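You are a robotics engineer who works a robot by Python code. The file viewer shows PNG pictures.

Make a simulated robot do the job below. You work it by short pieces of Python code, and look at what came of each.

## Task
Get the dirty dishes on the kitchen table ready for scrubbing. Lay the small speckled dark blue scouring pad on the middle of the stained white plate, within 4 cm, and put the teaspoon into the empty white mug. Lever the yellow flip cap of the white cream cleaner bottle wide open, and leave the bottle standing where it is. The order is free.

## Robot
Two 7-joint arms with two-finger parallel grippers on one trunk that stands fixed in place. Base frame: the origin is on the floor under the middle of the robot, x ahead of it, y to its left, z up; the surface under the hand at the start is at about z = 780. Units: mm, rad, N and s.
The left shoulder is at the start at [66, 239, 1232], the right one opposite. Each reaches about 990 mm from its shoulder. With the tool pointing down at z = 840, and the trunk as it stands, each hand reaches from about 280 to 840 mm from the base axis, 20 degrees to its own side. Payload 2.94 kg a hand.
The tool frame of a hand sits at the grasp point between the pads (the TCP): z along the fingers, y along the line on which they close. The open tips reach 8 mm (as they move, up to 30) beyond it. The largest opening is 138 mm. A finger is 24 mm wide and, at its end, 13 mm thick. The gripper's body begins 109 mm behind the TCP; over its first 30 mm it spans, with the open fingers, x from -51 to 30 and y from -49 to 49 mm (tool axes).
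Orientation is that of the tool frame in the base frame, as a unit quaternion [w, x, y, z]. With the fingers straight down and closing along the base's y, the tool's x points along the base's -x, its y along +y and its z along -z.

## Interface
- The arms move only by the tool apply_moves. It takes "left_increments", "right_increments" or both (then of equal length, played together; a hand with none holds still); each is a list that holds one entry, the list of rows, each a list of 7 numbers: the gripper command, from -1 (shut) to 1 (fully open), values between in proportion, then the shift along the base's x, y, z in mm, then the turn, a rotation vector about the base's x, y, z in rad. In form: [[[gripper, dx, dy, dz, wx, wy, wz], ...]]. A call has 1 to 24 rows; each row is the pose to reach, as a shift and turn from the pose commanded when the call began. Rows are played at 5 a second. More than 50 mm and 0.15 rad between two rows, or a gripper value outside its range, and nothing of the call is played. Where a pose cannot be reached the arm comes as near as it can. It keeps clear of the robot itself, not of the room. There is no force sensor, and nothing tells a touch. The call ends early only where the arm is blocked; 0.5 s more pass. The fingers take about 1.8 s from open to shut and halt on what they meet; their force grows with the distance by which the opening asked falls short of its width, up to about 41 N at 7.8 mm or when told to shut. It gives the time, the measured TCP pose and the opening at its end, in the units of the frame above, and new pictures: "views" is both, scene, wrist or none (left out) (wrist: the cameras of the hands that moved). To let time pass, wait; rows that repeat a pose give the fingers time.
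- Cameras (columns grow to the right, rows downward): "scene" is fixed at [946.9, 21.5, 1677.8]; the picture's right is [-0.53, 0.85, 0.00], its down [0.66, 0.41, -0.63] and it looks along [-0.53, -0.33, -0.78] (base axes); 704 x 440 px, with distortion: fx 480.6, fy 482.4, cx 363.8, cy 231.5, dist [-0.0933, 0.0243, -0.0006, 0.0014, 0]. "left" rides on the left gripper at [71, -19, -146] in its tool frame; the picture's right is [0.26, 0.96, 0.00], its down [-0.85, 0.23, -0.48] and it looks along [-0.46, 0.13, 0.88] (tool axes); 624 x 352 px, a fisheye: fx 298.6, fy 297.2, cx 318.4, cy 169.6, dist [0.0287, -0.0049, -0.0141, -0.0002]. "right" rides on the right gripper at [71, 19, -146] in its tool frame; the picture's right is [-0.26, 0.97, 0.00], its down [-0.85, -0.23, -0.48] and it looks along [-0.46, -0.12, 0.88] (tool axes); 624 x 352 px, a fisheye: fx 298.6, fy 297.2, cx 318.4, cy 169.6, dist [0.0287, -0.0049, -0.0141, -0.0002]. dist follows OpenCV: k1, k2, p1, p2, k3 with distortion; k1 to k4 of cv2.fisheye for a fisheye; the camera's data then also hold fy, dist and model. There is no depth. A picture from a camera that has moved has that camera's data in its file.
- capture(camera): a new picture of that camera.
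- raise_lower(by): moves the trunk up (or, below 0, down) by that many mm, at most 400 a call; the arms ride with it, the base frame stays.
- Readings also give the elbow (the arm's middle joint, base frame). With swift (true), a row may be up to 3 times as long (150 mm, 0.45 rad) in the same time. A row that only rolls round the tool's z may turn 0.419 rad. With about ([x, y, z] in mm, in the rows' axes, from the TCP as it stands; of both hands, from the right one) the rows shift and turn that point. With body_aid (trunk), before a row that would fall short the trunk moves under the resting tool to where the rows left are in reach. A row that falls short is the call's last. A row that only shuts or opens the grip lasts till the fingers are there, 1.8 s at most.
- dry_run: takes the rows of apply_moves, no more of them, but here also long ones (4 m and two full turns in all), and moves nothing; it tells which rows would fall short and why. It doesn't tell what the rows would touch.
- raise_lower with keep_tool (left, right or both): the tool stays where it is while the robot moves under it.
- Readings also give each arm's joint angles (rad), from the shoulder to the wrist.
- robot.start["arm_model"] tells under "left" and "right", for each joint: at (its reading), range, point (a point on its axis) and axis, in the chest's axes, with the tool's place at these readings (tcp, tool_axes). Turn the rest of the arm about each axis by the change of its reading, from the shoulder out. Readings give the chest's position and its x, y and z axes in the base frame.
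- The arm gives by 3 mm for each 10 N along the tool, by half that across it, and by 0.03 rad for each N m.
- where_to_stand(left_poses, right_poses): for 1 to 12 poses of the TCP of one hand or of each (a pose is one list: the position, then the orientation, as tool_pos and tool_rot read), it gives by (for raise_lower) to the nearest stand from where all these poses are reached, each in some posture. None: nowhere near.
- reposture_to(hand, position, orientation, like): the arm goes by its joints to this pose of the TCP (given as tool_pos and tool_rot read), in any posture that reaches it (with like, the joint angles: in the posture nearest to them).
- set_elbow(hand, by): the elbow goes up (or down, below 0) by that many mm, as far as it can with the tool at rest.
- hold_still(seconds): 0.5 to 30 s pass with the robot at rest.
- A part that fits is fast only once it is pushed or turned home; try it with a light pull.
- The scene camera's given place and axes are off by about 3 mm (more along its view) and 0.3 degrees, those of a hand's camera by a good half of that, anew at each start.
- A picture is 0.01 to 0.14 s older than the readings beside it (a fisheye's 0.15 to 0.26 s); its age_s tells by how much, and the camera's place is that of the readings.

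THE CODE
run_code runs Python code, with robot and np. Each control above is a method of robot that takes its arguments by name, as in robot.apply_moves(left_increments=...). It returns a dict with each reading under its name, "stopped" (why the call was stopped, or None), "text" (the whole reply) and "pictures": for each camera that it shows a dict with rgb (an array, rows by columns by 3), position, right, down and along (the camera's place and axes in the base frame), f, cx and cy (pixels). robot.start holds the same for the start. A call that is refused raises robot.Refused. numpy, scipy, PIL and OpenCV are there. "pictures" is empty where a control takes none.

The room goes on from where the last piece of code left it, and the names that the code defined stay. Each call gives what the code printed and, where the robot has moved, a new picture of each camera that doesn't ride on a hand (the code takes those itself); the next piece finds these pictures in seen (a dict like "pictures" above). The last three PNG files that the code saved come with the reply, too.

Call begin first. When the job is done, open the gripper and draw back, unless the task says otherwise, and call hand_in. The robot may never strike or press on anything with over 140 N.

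Request:
begin()

```text
The code runs in /workdir/runs/start0.
time: 0.0
left_tool_pos: [429.6, -44.1, 1241.2]
left_tool_rot: [-0.001, 0.0, 1.0, -0.001]
left_finger_gap: 138.0
left_joint angles: [2.063, 0.675, -1.225, 1.499, -1.086, 1.775, -1.794]
left_elbow: [390.6, 292.1, 1410.7]
right_tool_pos: [464.5, -535.4, 1223.1]
right_tool_rot: [0.001, 0.0, 1.0, -0.001]
right_finger_gap: 137.9
right_joint angles: [2.133, 0.241, 1.628, 1.775, 1.066, 1.749, 1.489]
right_elbow: [396.8, -190.6, 1404.5]
trunk travel left (down, up): [-375.0, 359.0]
chest position: [25.7, -0.7, 1203.8]
chest axes: [[0.9975, -0.0004, -0.0702], [0.0004, 1.0, 0.0002], [0.0702, -0.0002, 0.9975]]
at 0 s; pictures: scene
```

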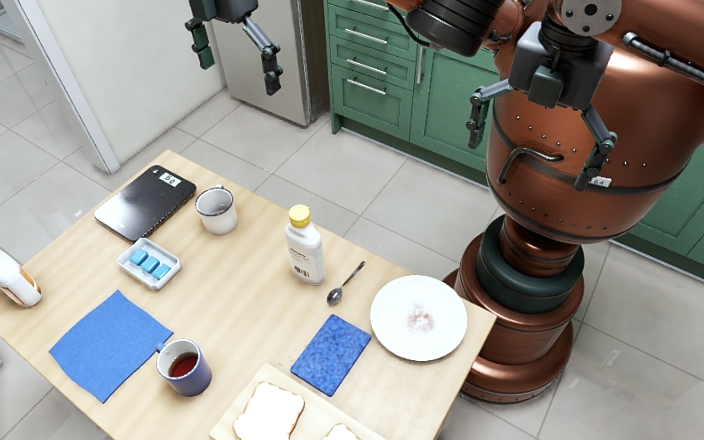

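```python
import cv2, json
from PIL import Image
from scipy.spatial.transform import Rotation as Rot
print(robot.start.keys())
print(json.dumps(robot.start['arm_model'],default=lambda o: np.asarray(o).tolist()))
def save(p,name,scale=1,crop=None):
    im=p['rgb']
    if crop: im=im[crop[1]:crop[3],crop[0]:crop[2]]
    im=Image.fromarray(np.asarray(im).astype(np.uint8))
    if scale!=1: im=im.resize((int(im.width*scale),int(im.height*scale)),Image.LANCZOS)
    im.save(name)
S0=robot.start['pictures']['scene']
print({k:v for k,v in S0.items() if k!='rgb'})
save(S0,'s.png',2.5)
l=robot.capture(camera='left'); r=robot.capture(camera='right')
print(l['text'])
L0=l['pictures']['left'];R0=r['pictures']['right']
print({k:v for k,v in L0.items() if k!='rgb'})
save(L0,'l.png',2);save(R0,'r.png',2)
```

```text
dict_keys(['stopped', 'text', 'time', 'left_tool_pos', 'left_tool_rot', 'left_finger_gap', 'left_joint angles', 'left_elbow', 'right_tool_pos', 'right_tool_rot', 'right_finger_gap', 'right_joint angles', 'right_elbow', 'trunk travel left (down, up)', 'chest position', 'chest axes', 'pictures', 'arm_model'])
{"left": {"at": [2.06263, 0.67597, -1.22609, 1.49924, -1.08577, 1.77552, -1.79437], "range": [[-1.15192, 2.96706], [-0.40143, 2.56563], [-2.56563, 2.56563], [0.03491, 2.51327], [-2.86234, 2.86234], [-2.00713, 2.00713], [-3.00197, 3.00197]], "point": [[19.6, 175.2, 0.0], [38.8, 239.6, 30.8], [130.9, 264.4, 90.1], [350.3, 291.5, 234.4], [398.4, 195.2, 274.9], [382.4, -43.6, 322.0], [386.3, -43.7, 267.1]], "axis": [[0.0001, -0.9554, -0.2953], [-0.4726, -0.2603, 0.842], [-0.8197, -0.2211, -0.5284], [0.5542, -0.0726, -0.8292], [-0.2032, 0.9543, -0.2193], [0.9725, 0.2227, 0.0681], [-0.0701, 0.0014, 0.9975]], "slides": [false, false, false, false, false, false, false], "tcp": [400.4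, -44.0, 65.6], "tool_axes": [[-0.9975, -0.001, -0.0701], [-0.0009, 1.0, -0.0014], [0.0701, -0.0014, -0.9975]]}, "right": {"at": [2.13244, 0.24068, 1.62857, 1.77517, 1.06692, 1.74865, 1.48911], "range": [[-1.15192, 2.96706], [-0.40143, 2.56563], [-2.56563, 2.56563], [0.03491, 2.51327], [-2.86234, 2.86234], [-2.00713, 2.00713], [-3.00197, 3.00197]], "point": [[19.6, -174.7, 0.1], [38.1, -238.8, 32.1], [132.9, -214.7, 87.2], [356.9, -189.0, 224.6], [373.4, -297.0, 260.7], [416.8, -532.7, 306.0], [420.7, -532.9, 251.1]], "axis": [[-0.0001, -0.9553, 0.2957], [0.5328, -0.2503, -0.8084], [0.8447, 0.2139, 0.4906], [0.529, -0.1953, -0.8258], [-0.0924, -0.9806, 0.1728], [0.9941, -0.0811, 0.0714], [0.0715, -0.002, -0.9974]], "slides": [false, false, false, false, false, false, false], "tcp": [435.2, -533.3, 49.7], "tool_axes": [[-0.9974, -0.0006, -0.0715], [-0.0004, 1.0, -0.002], [0.0715, -0.002, -0.9974]]}}
{'position': array([ 946.9,   21.5, 1677.8]), 'right': array([-0.5312,  0.8473,  0.    ]), 'down': array([ 0.6613,  0.4146, -0.6252]), 'along': array([-0.5297, -0.3321, -0.7805]), 'f': 480.6, 'cx': 363.8, 'cy': 231.5, 'fy': 482.4, 'dist': array([-0.0933,  0.0243, -0.0006,  0.0014,  0.    ]), 'model': 'radial', 'age_s': 0.023}
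taken
{'position': array([ 359.1,  -64.7, 1386.8]), 'right': array([-0.2628,  0.9648, -0.0013]), 'down': array([0.8487, 0.2319, 0.4753]), 'along': array([ 0.4589,  0.1239, -0.8798]), 'f': 298.6, 'cx': 318.4, 'cy': 169.6, 'fy': 297.2, 'dist': array([ 0.0287, -0.0049, -0.0141, -0.0002]), 'model': 'fisheye', 'age_s': 0.233}
at 0 s; pictures: s.png, l.png, r.png
```

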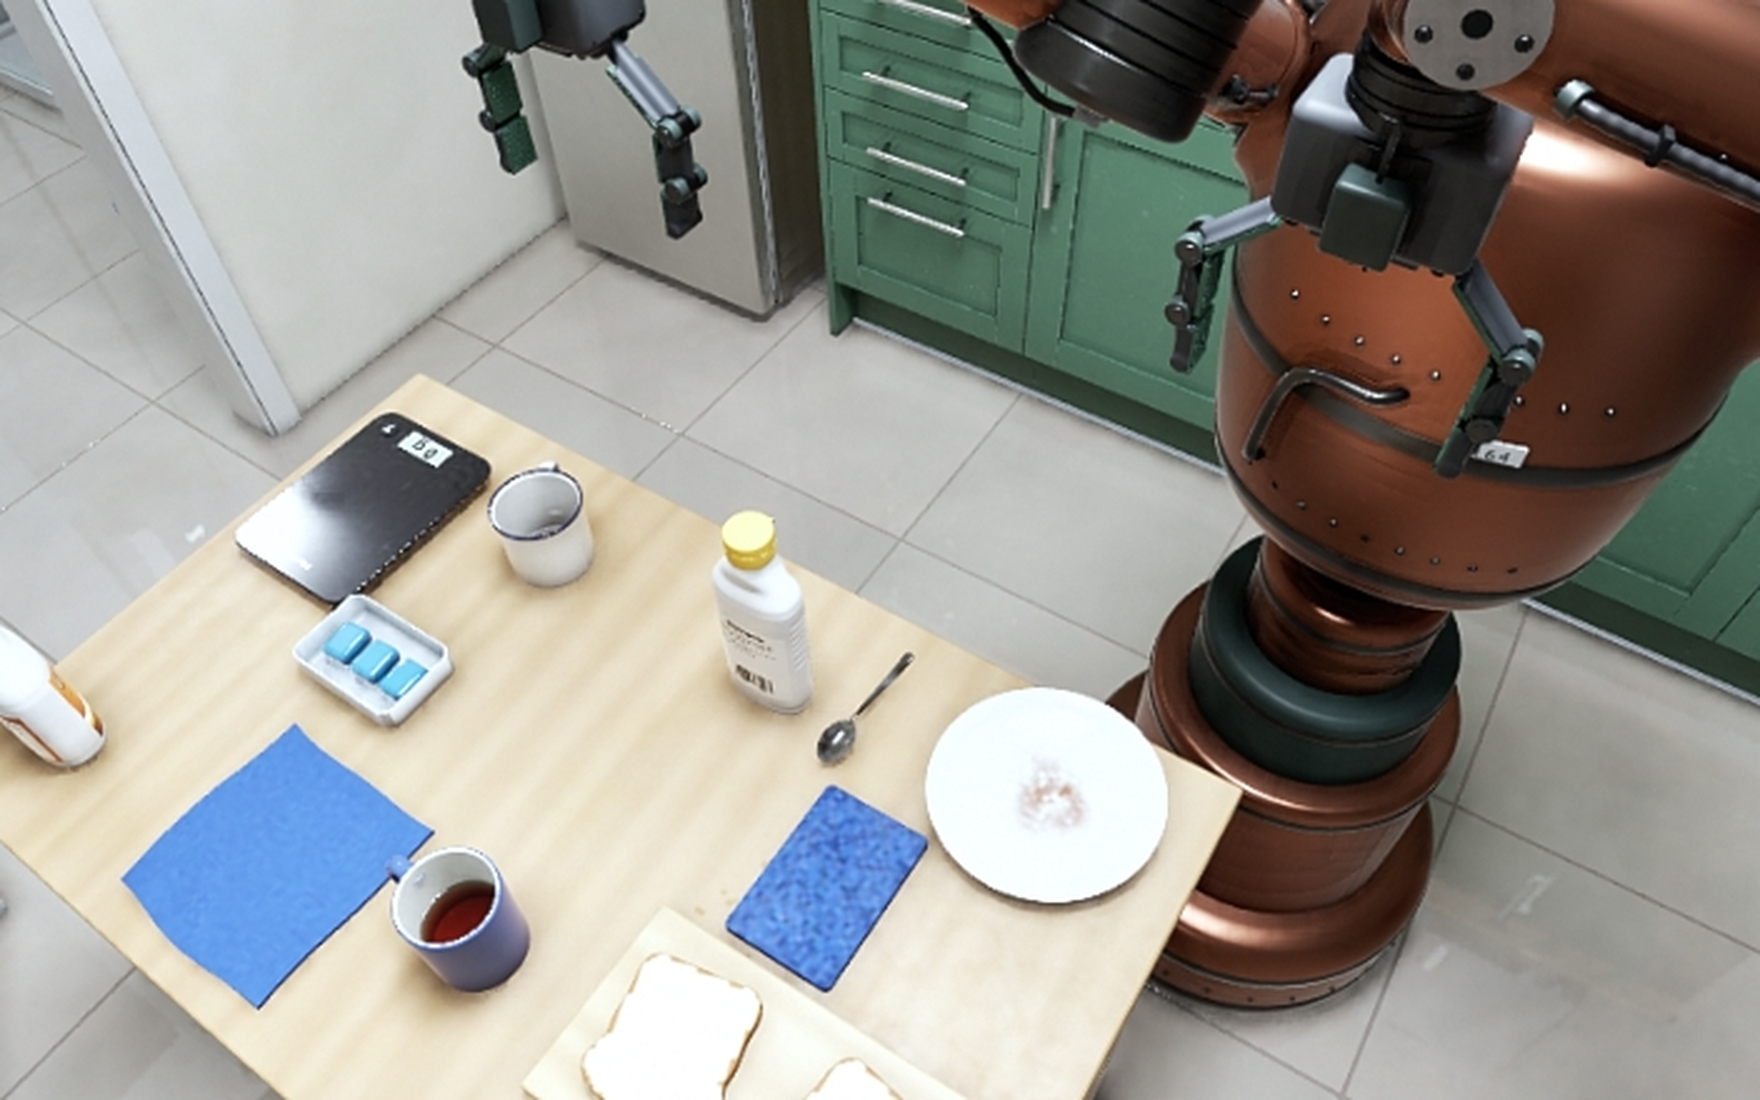

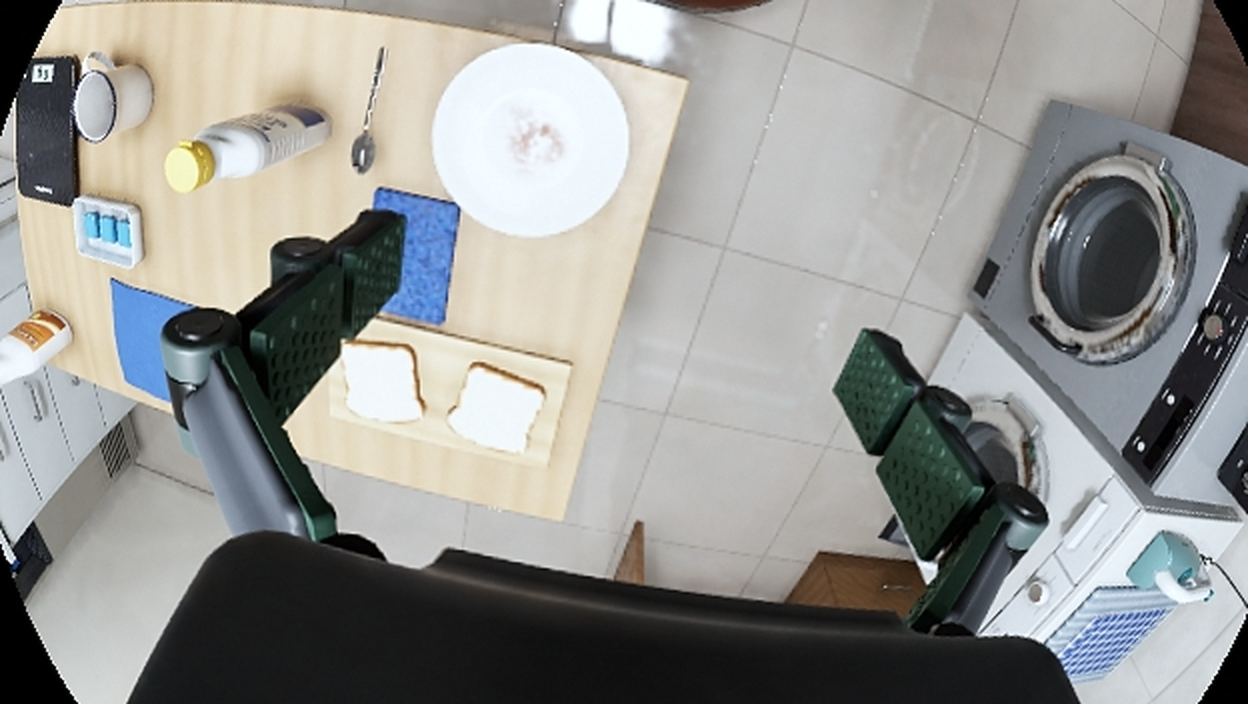

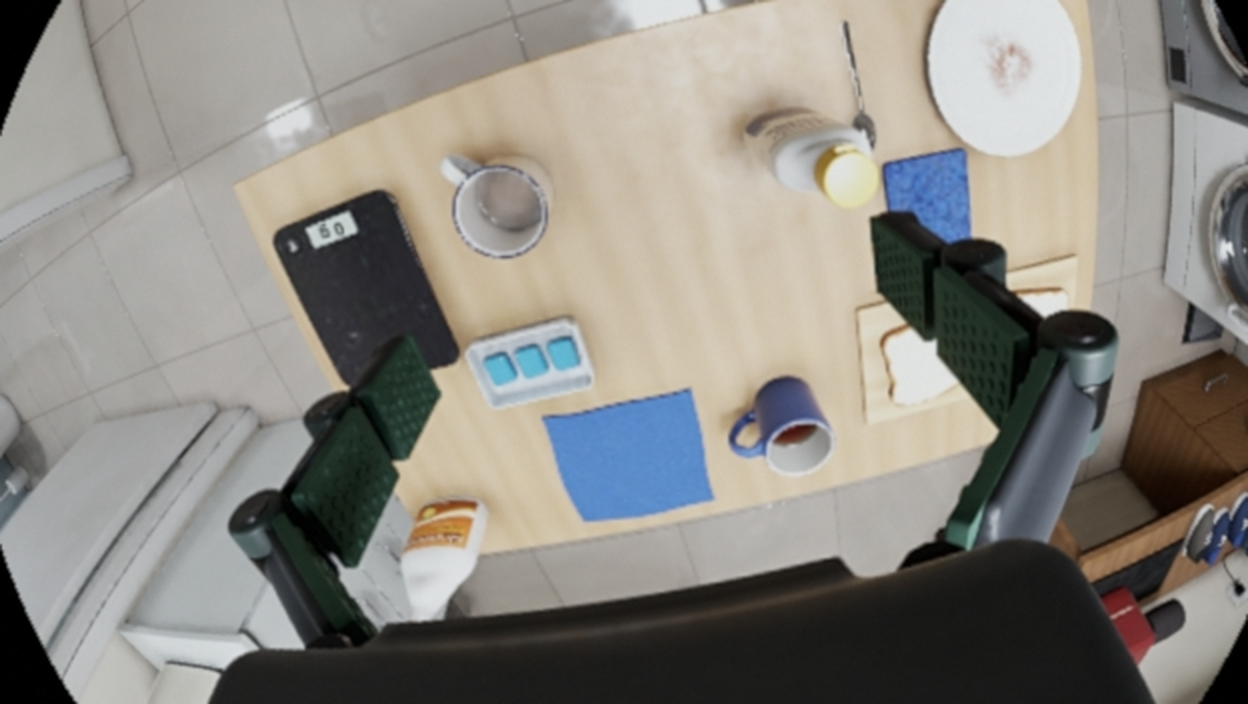

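```python
def K(p): return np.array([[p['f'],0,p['cx']],[0,p['fy'],p['cy']],[0,0,1.]])
def Rc(p):
    R=np.array([p['right'],p['down'],p['along']]).T
    u,s,v=np.linalg.svd(R); return u@v
def ray(p,uv):
    a=np.array(uv,float).reshape(1,1,2)
    if p['model']=='fisheye': n=cv2.fisheye.undistortPoints(a,K(p),np.array(p['dist'],float))
    else: n=cv2.undistortPoints(a,K(p),np.array(p['dist'],float))
    d=Rc(p)@np.array([n[0,0,0],n[0,0,1],1.]); return np.array(p['position'],float),d/np.linalg.norm(d)
def onz(p,uv,z):
    o,d=ray(p,uv); return o+d*(z-o[2])/d[2]
def proj(p,X):
    X=np.array(X,float).reshape(-1,3); c=(X-p['position'])@Rc(p)
    if p['model']=='fisheye':
        r=np.hypot(c[:,0],c[:,1]); th=np.arctan2(r,c[:,2]); k=p['dist']
        td=th*(1+k[0]*th**2+k[1]*th**4+k[2]*th**6+k[3]*th**8); s=td/np.maximum(r,1e-9)
        return np.c_[p['cx']+p['f']*c[:,0]*s,p['cy']+p['fy']*c[:,1]*s]
    return cv2.projectPoints(c.reshape(-1,1,3),np.zeros(3),np.zeros(3),K(p),np.array(p['dist'],float))[0].reshape(-1,2)
def tri(*obs):
    A=np.zeros((3,3));b=np.zeros(3);rs=[]
    for p,uv in obs:
        o,d=ray(p,uv);M=np.eye(3)-np.outer(d,d);A+=M;b+=M@o;rs.append((o,M))
    X=np.linalg.solve(A,b); return X.round(1),[round(float(np.linalg.norm(M@(X-o))),1) for o,M in rs]
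def u(x,y,s,c=(0,0)): return ((x+.5)/s-.5+c[0],(y+.5)/s-.5+c[1])
np.set_printoptions(suppress=True,precision=3,linewidth=160)
print('cap',tri((S0,u(749,531,2.5)),(L0,u(183,168,2)),(R0,u(850,180,2))))
print('spoon end',tri((S0,u(909,655,2.5)),(L0,u(384,47,2)),(R0,u(845,22,2))))
print('spoon tip',tri((S0,u(823,762,2.5)),(L0,u(361,173,2))))
print('pad c1',tri((S0,u(832,785,2.5)),(L0,u(377,187,2)),(R0,u(884,163,2))))
print('pad c2',tri((S0,u(928,843,2.5)),(L0,u(460,204,2)),(R0,u(965,149,2))))
print('pad c3',tri((S0,u(827,991,2.5)),(L0,u(443,325,2))))
print('pad c4',onz(S0,u(725,925,2.5),788))
print('plate',tri((S0,u(1051,797,2.5)),(L0,u(535,143,2)),(R0,u(1008,65,2))))
print('mug rim',tri((S0,u(535,505,2.5)),(L0,u(95,105,2)),(R0,u(500,211,2))))
print('table corner',tri((S0,u(1243,792,2.5)),(L0,u(688,78,2))))
print('table corner',tri((S0,u(420,374,2.5)),(R0,u(235,185,2))))
save(S0,'s.png',8,(265,190,385,320));save(L0,'l.png',8,(70,10,200,110));save(R0,'r.png',8,(360,0,470,115))
```

```text
cap (array([ 509.1, -399.8,  993.2]), [2.5, 0.1, 2.6])
spoon end (array([ 415.3, -315.1,  784. ]), [1.8, 1.7, 1.5])
spoon tip (array([ 550.9, -316.4,  791.6]), [2.7, 2.7])
pad c1 (array([ 564.3, -299. ,  786.7]), [2.7, 1.5, 1.5])
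pad c2 (array([ 565.5, -202.9,  785.1]), [2.0, 2.3, 1.9])
pad c3 (array([ 711.4, -201.7,  788.9]), [1.5, 1.5])
pad c4 [ 710.637 -296.996  788.   ]
plate (array([ 480.5, -137.6,  789.9]), [3.9, 0.9, 3.3])
mug rim (array([ 501.6, -670.6,  858.8]), [1.1, 0.4, 0.7])
table corner (array([378.9,  -4. , 772.7]), [3.7, 3.7])
table corner (array([ 383.8, -987.1,  784.1]), [1.6, 1.6])
at 0 s; pictures: s.png, l.png, r.png
```

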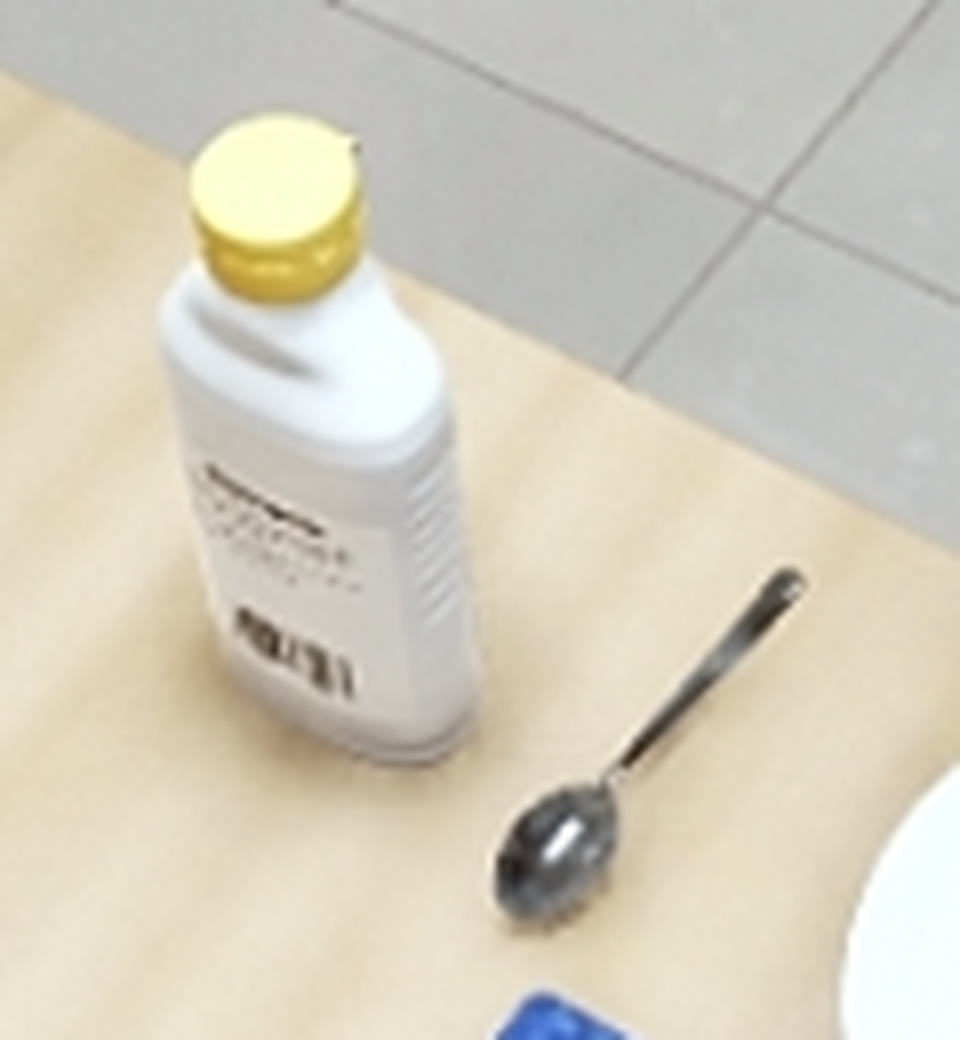

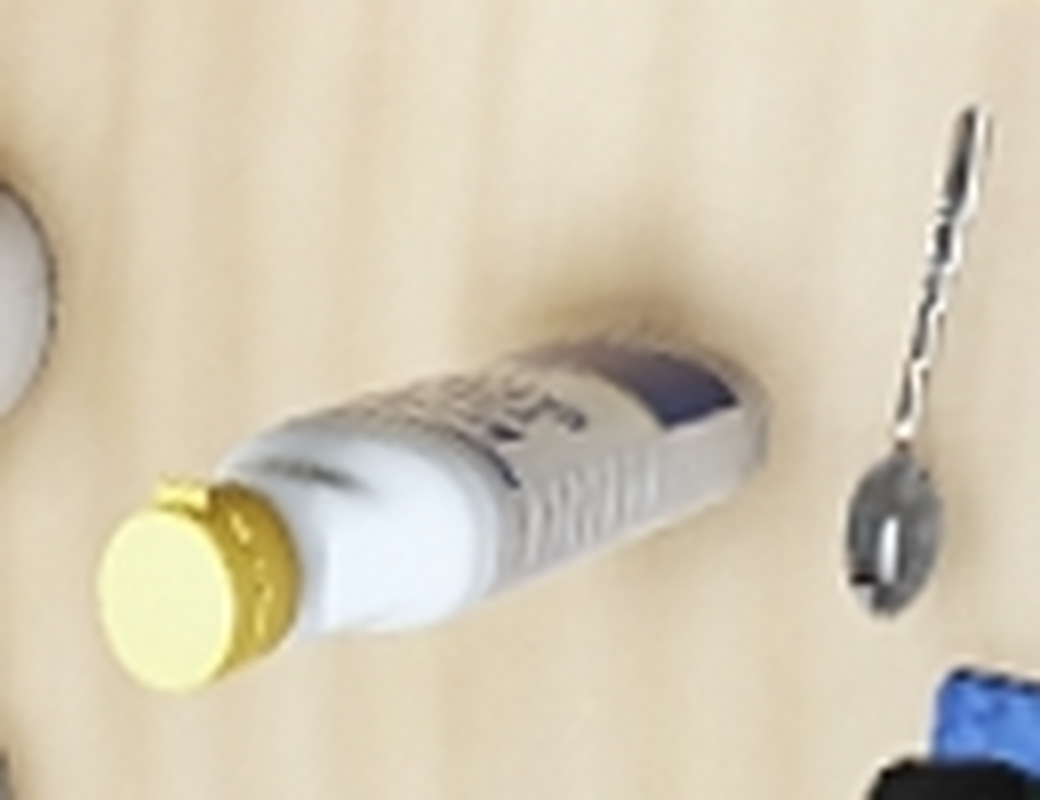

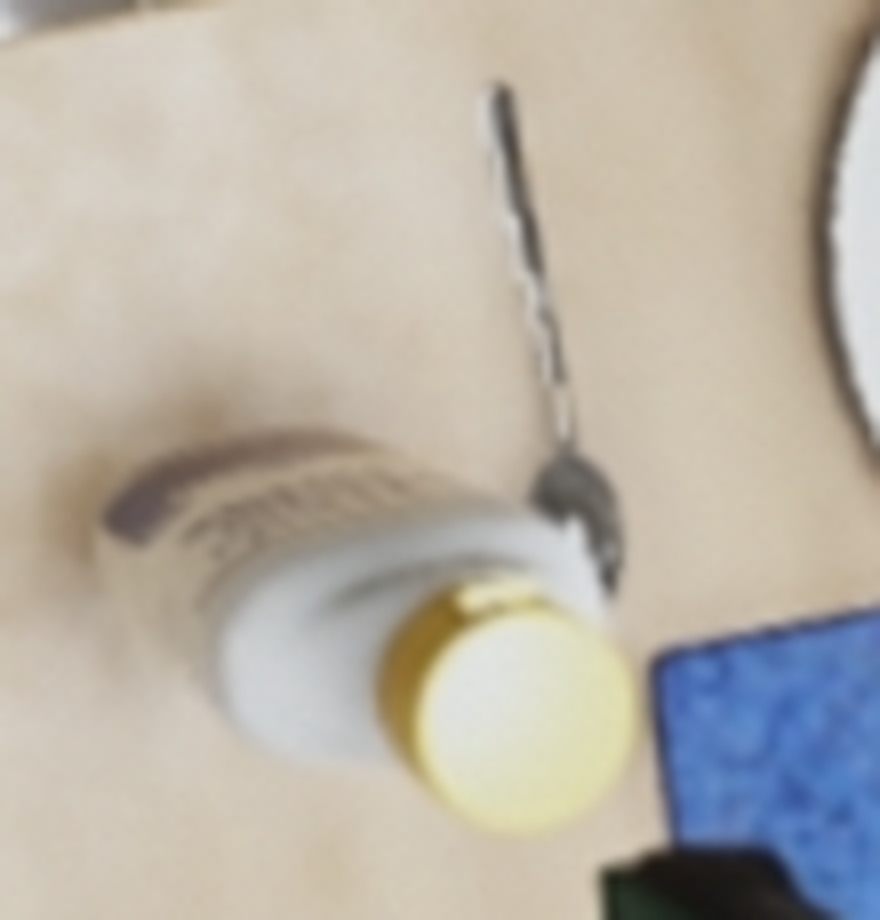

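```python
def q2R(q): return Rot.from_quat([q[1],q[2],q[3],q[0]]).as_matrix()
def R2q(R):
    x,y,z,w=Rot.from_matrix(R).as_quat(); return [w,x,y,z]
last=robot.start
cmd={h:[np.array(last[h+'_tool_pos'],float),q2R(last[h+'_tool_rot']),1.0] for h in('left','right')}
def meas(h): return np.array(last[h+'_tool_pos'],float),q2R(last[h+'_tool_rot'])
def sync(h):
    p,R=meas(h); cmd[h][0]=p; cmd[h][1]=R
def G(gap): return float(np.clip(gap/69.-1,-1,1))
def mkR(z,y):
    z=np.array(z,float);z/=np.linalg.norm(z);y=np.array(y,float);y-=z*(y@z);y/=np.linalg.norm(y)
    return np.array([np.cross(y,z),y,z]).T
def rv(v): return Rot.from_rotvec(np.array(v,float)).as_matrix()
DOWN=mkR([0,0,-1],[0,1,0])
def path(h,wps,step=35,astep=0.12):
    p0,R0_,g0=cmd[h]; out=[]
    for w in wps:
        p1=p0 if w[0] is None else np.array(w[0],float)
        R1=R0_ if len(w)<2 or w[1] is None else w[1]
        g1=g0 if len(w)<3 or w[2] is None else w[2]
        dv=Rot.from_matrix(R1@R0_.T).as_rotvec()
        n=max(1,int(np.ceil(max(np.linalg.norm(p1-p0)/step,np.linalg.norm(dv)/astep))))
        for i in range(1,n+1): out.append((p0+(p1-p0)*i/n,rv(dv*i/n)@R0_,g1))
        p0,R0_,g0=p1,R1,g1
    return out
def rows(h,ps):
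    p0,R0_,_=cmd[h]
    return [[float(g)]+list(map(float,p-p0))+list(map(float,Rot.from_matrix(R@R0_.T).as_rotvec())) for p,R,g in ps]
def state(h):
    p,R=meas(h)
    print(h,'t',last['time'],'pos',p,'err',(p-cmd[h][0]).round(1),'roterr',Rot.from_matrix(R@cmd[h][1].T).as_rotvec().round(3),'gap',last[h+'_finger_gap'],'\n   q',last[h+'_joint angles'],'elbow',last[h+'_elbow'])
def play(h,ps,quiet=False):
    global last
    for i in range(0,len(ps),24):
        c=ps[i:i+24]
        r=robot.apply_moves(**{h+'_increments':[rows(h,c)]},views='none'); last=r
        cmd[h]=[c[-1][0].copy(),c[-1][1].copy(),c[-1][2]]
        if r['stopped']:
            print('STOPPED',r['text']); state(h); sync(h); return False
    if not quiet: state(h)
    return True
def go(h,*wps,step=35,astep=0.12,quiet=False): return play(h,path(h,wps,step,astep),quiet)
def dry(h,*wps):
    r=robot.dry_run(**{h+'_increments':[rows(h,path(h,wps,150,0.4))]}); print(r['text']); return r
def grip(h,g,quiet=False): return play(h,[(cmd[h][0],cmd[h][1],g)]*2,quiet)
def cap(c):
    return robot.capture(camera=c)['pictures'][c]
def hold(t):
    global last
    last=robot.hold_still(seconds=t)
AM=robot.start['arm_model']
def fk(h,q,chest=None):
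    m=AM[h]; R=np.eye(3);t=np.zeros(3);pts=[]
    for i in range(7):
        a=np.array(m['axis'][i]);p=np.array(m['point'][i])
        pts.append(R@p+t)
        Ri=rv(a/np.linalg.norm(a)*(q[i]-m['at'][i])); t=R@(p-Ri@p)+t; R=R@Ri
    pts.append(R@np.array(m['tcp'])+t); TR=R@np.array(m['tool_axes']).T
    C=np.array(last['chest axes']).T;c=np.array(last['chest position']) if chest is None else np.array(chest)
    return np.array(pts)@C.T+c,C@TR
print(fk('right',last['right_joint angles']))
FP={}
for gap in(100,60,30,0):
    grip('left',G(gap)); hold(0.5); FP[gap]=(cap('left'),last['left_finger_gap'],meas('left'))
im=np.vstack([np.hstack([FP[g][0]['rgb'][60:260,160:480] for g in gs]) for gs in((100,60),(30,0))])
save({'rgb':im},'l.png',2.5)
print(last['text'])
```

```text
(array([[  45.188, -175.408, 1202.489],
       [  65.857, -239.519, 1233.108],
       [ 164.27 , -215.486, 1281.484],
       [ 397.286, -189.944, 1402.984],
       [ 416.189, -297.947, 1437.872],
       [ 462.488, -533.676, 1480.037],
       [ 462.514, -533.866, 1425.   ],
       [ 462.805, -534.23 , 1223.086]]), array([[-1.   ,  0.   ,  0.001],
       [ 0.   ,  1.   , -0.002],
       [-0.001, -0.002, -1.   ]]))
left t 0.9 pos [ 430.1  -44.2 1240.9] err [ 0.5 -0.1 -0.3] roterr [0.002 0.002 0.002] gap 100.2 
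   q [2.063, 0.675, -1.227, 1.497, -1.086, 1.775, -1.796] elbow [390.6, 292.1, 1410.7]
left t 3.0 pos [ 429.4  -44.  1241.1] err [-0.2  0.1 -0.1] roterr [ 0.002  0.002 -0.   ] gap 60.0 
   q [2.063, 0.675, -1.225, 1.499, -1.086, 1.777, -1.794] elbow [390.6, 292.1, 1410.7]
left t 4.4 pos [ 429.9  -44.  1240.8] err [ 0.3  0.1 -0.4] roterr [ 0.002  0.002 -0.   ] gap 29.8 
   q [2.061, 0.675, -1.227, 1.497, -1.086, 1.777, -1.796] elbow [390.6, 292.1, 1410.7]
left t 6.3 pos [ 429.4  -44.1 1241.3] err [-0.2  0.   0.1] roterr [ 0.002  0.002 -0.   ] gap 0.0 
   q [2.063, 0.675, -1.225, 1.497, -1.086, 1.777, -1.794] elbow [390.6, 292.1, 1410.7]
time: 6.8
left_tool_pos: [429.3, -44.2, 1241.3]
left_tool_rot: [-0.002, 0.0, 1.0, 0.0]
left_finger_gap: 0.0
left_joint angles: [2.063, 0.674, -1.225, 1.497, -1.086, 1.777, -1.794]
left_elbow: [390.6, 292.1, 1410.7]
right_tool_pos: [465.2, -533.5, 1222.1]
right_tool_rot: [0.0, 0.0, 1.0, -0.001]
right_finger_gap: 137.9
right_joint angles: [2.133, 0.241, 1.628, 1.775, 1.066, 1.751, 1.491]
right_elbow: [399.6, -191.3, 1404.5]
trunk travel left (down, up): [-375.0, 359.0]
chest position: [25.7, -0.7, 1203.8]
chest axes: [[0.9975, 0.0, -0.0702], [0.0, 1.0, 0.0002], [0.0702, -0.0002, 0.9975]]
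at 7 s; pictures: scene, l.png
```

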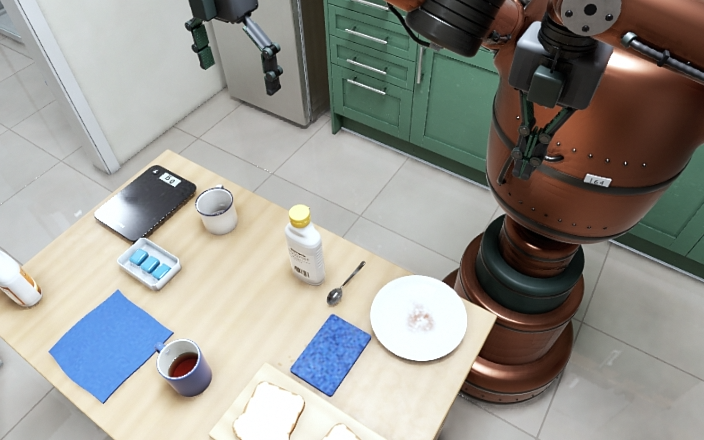

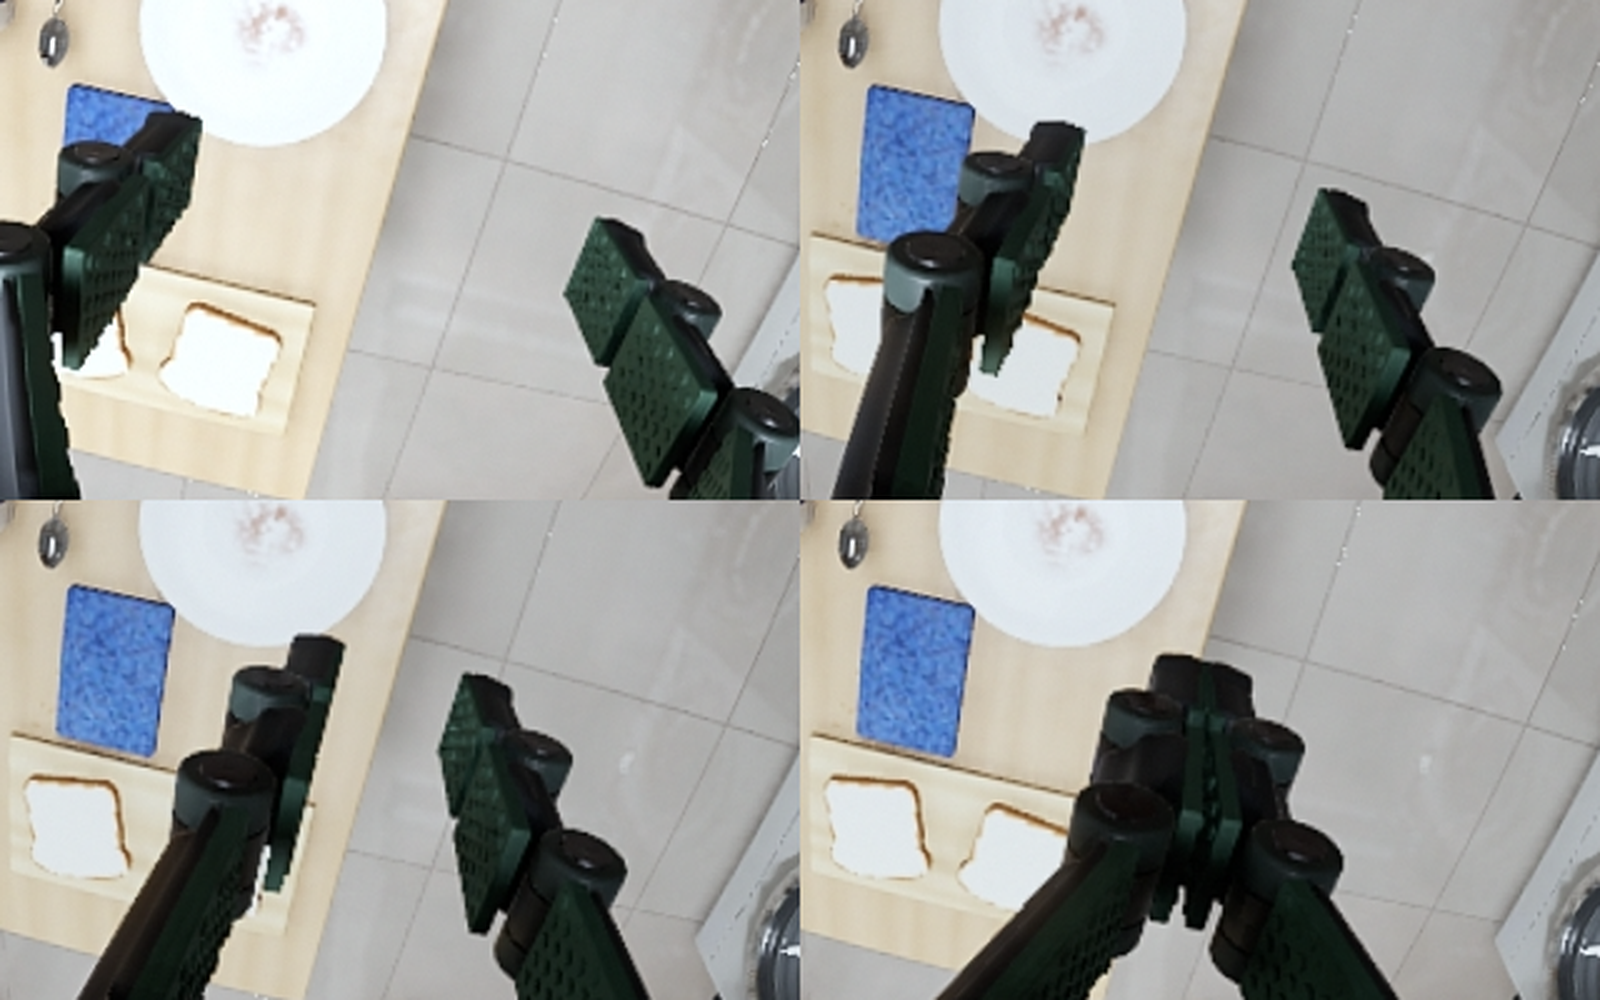

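```python
def tool_pt(p,T,uv,axis,val):
    o,d=ray(p,uv); o=T[1].T@(o-T[0]); d=T[1].T@d
    return (o+d*(val-o[axis])/d[axis]).round(1)
T0=(np.array(robot.start['left_tool_pos']),q2R(robot.start['left_tool_rot']))
print(138,[tool_pt(L0,T0,u(*a,2),1,s*69) for a,s in(((863,329),1),((833,388),1),((405,214),-1))])
c=(160,60)
print(100,[tool_pt(FP[100][0],FP[100][2],u(*a,2.5,c),1,s*50) for a,s in(((597,217),1),((563,292),1),((202,118),-1))])
print(60,[tool_pt(FP[60][0],FP[60][2],u(*a,2.5,c),1,s*30) for a,s in(((1320-800,189),1),((1291-800,264),1))],tool_pt(FP[60][0],FP[60][2],u(1085-800,127,2.5,c),0,11))
print(30,[tool_pt(FP[30][0],FP[30][2],u(*a,2.5,c),1,s*15) for a,s in(((464,173),1),((439,248),1))],tool_pt(FP[30][0],FP[30][2],u(345,142,2.5,c),0,11))
print(0,tool_pt(FP[0][0],FP[0][2],u(403,160,2.5,c),0,11))
for g,a in((100,(597,217)),(60,(520,189)),(30,(464,173))): print(g,tool_pt(FP[g][0],FP[g][2],u(*a,2.5,c),0,11))
print(138,tool_pt(L0,T0,u(863,329,2),0,11),tool_pt(L0,T0,u(405,214,2),0,11))
Rh=mkR([0,-np.cos(.35),-np.sin(.35)],[1,0,0]); print(Rh)
dry('left',([509,-250,1050],Rh),([509,-280,950],Rh),([509,-395,890],Rh))
Rh2=mkR([0,-np.cos(.35),-np.sin(.35)],[-1,0,0]); print(Rh2)
dry('left',([509,-250,1050],Rh2),([509,-280,950],Rh2),([509,-395,890],Rh2))
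```

```text
138 [array([ 9.9, 69. , 13.3]), array([-13.4,  69. ,  14. ]), array([ 14.9, -69. ,   0.2])]
100 [array([ 9.8, 50. , 29.2]), array([-14.6,  50. ,  30.7]), array([ 16.4, -50. ,   8.9])]
60 [array([ 8.6, 30. , 37.5]), array([-15.5,  30. ,  38.8])] [ 11.  -33.3  31.9]
30 [array([ 7.5, 15. , 41.8]), array([-15.9,  15. ,  41.9])] [ 11.  -17.9  31.9]
0 [11.  -3.  29.1]
100 [11.  48.6 25.7]
60 [11.  28.1 30.6]
30 [11.  13.  31.5]
138 [11.  67.3 10.3] [ 11.  -72.3  10.3]
[[ 0.     1.     0.   ]
 [ 0.343  0.    -0.939]
 [-0.939  0.    -0.343]]
left hand would fall short: row 5, 6, 7 (row 5: joint 7 at its end (1 is at the shoulder); short by 51.0 mm and 0.349 rad; another posture of the arm reaches the last pose; with body_aid the robot looks for a place from which the rows are in reach)
[[ 0.    -1.     0.   ]
 [-0.343  0.    -0.939]
 [ 0.939  0.    -0.343]]
every row is in reach
at 7 s; pictures: scene
```

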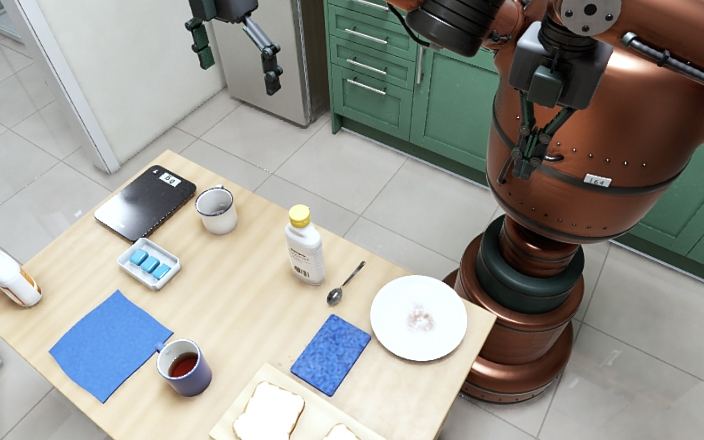

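```python
def RL(t): return mkR([0,-np.cos(t),-np.sin(t)],[-1,0,0])
go('left',([500,-130,1100],RL(0.7),1.0),([505,-230,1000],RL(0.5)))
hold(0.5);L1=cap('left');save(L1,'l1.png',2)
go('left',([505,-310,970],RL(0.15)))
hold(0.5);L2=cap('left');save(L2,'l2.png',2)
c=proj(L2,[509,-400,980])[0].astype(int);cr2=(c[0]-60,c[1]-45,c[0]+60,c[1]+45);print(cr2)
save(L2,'l3.png',8,cr2)
print(last['chest position'])
```

```text
left t 11.5 pos [ 504.8 -228.8 1000.1] err [-0.2  1.2  0.1] roterr [0.002 0.005 0.002] gap 137.9 
   q [1.342, 0.571, -1.332, 1.576, -1.155, 0.466, -0.707] elbow [425.5, 331.9, 1138.0]
left t 13.3 pos [ 505.7 -310.   969.3] err [ 0.7  0.  -0.7] roterr [0.001 0.003 0.001] gap 137.9 
   q [0.935, 0.23, -1.059, 1.335, -1.031, 0.452, -1.29] elbow [354.2, 255.3, 975.1]
(np.int64(262), np.int64(38), np.int64(382), np.int64(128))
[25.9, -1.3, 1202.8]
at 14 s; pictures: scene, l1.png, l2.png, l3.png
```

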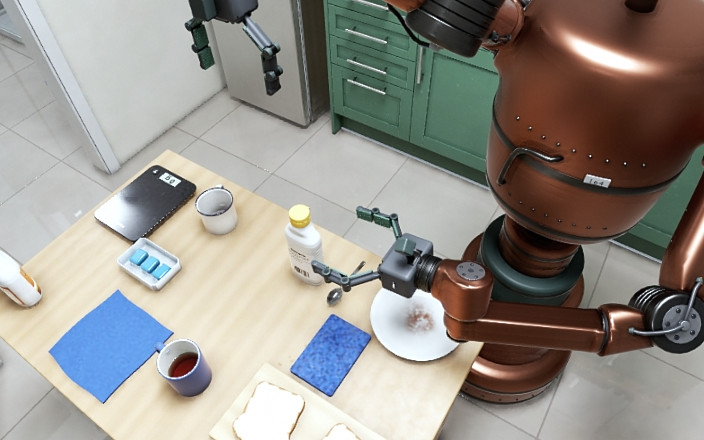

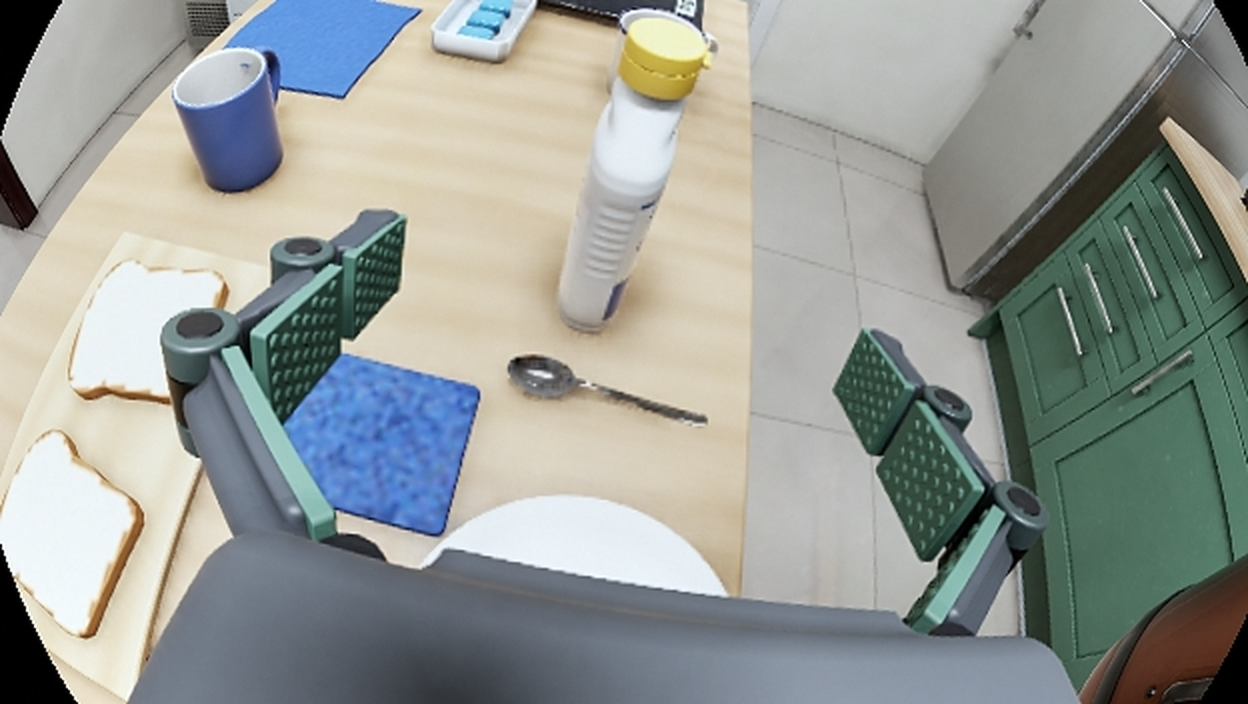

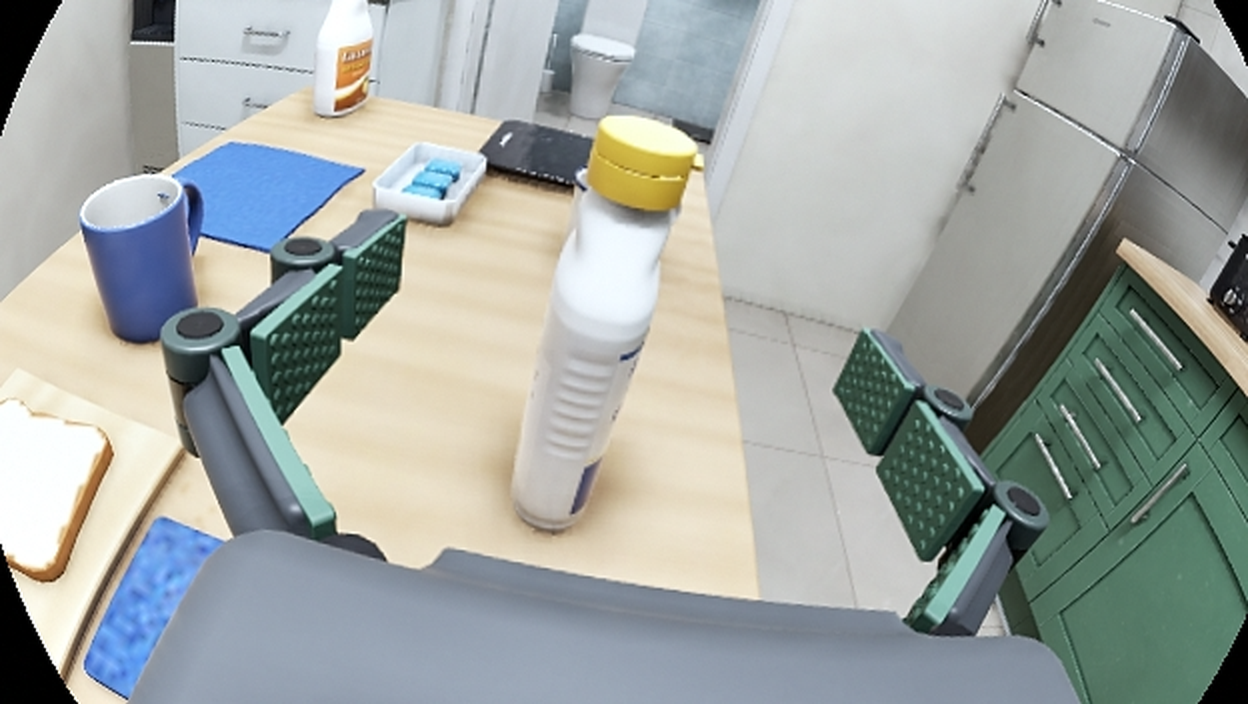

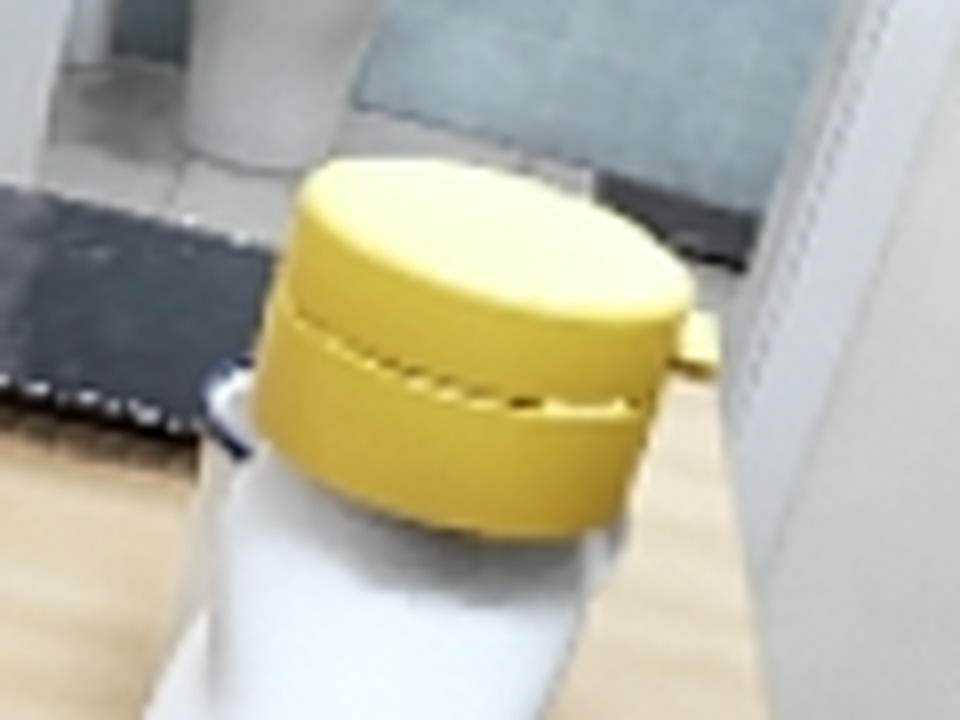

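```python
go('left',([505,-365,940],RL(0.05)))
hold(0.5);L3=cap('left')
go('left',([470,-340,985],RL(0.3)),([470,-390,1040],RL(0.9)),step=30)
hold(0.5);L4=cap('left')
def crop_at(p,X,w=60,h=45):
    c=proj(p,X)[0].astype(int);x0=int(np.clip(c[0]-w,0,p['rgb'].shape[1]-2*w));y0=int(np.clip(c[1]-h,0,p['rgb'].shape[0]-2*h));return (x0,y0,x0+2*w,y0+2*h)
cr3=crop_at(L3,[507,-400,980]);cr4=crop_at(L4,[507,-400,980]);print(cr3,cr4)
save(L3,'l1.png',8,cr3);save(L4,'l2.png',8,cr4);save({'rgb':np.vstack([L3['rgb'],L4['rgb']])},'l3.png',2)
```

```text
left t 14.7 pos [ 504.9 -366.5  939.6] err [-0.1 -1.5 -0.4] roterr [ 0.001  0.003 -0.005] gap 137.9 
   q [0.827, -0.009, -0.949, 1.087, -0.955, 0.539, -1.607] elbow [311.2, 180.8, 935.4]
left t 18.1 pos [ 470.9 -390.2 1040. ] err [ 0.9 -0.2  0. ] roterr [0.004 0.003 0.005] gap 137.9 
   q [1.909, 0.117, -1.58, 1.105, -0.981, 0.712, -0.389] elbow [415.5, 113.7, 1294.2]
(273, 30, 393, 120) (200, 106, 320, 196)
at 19 s; pictures: scene, l1.png, l2.png, l3.png
```

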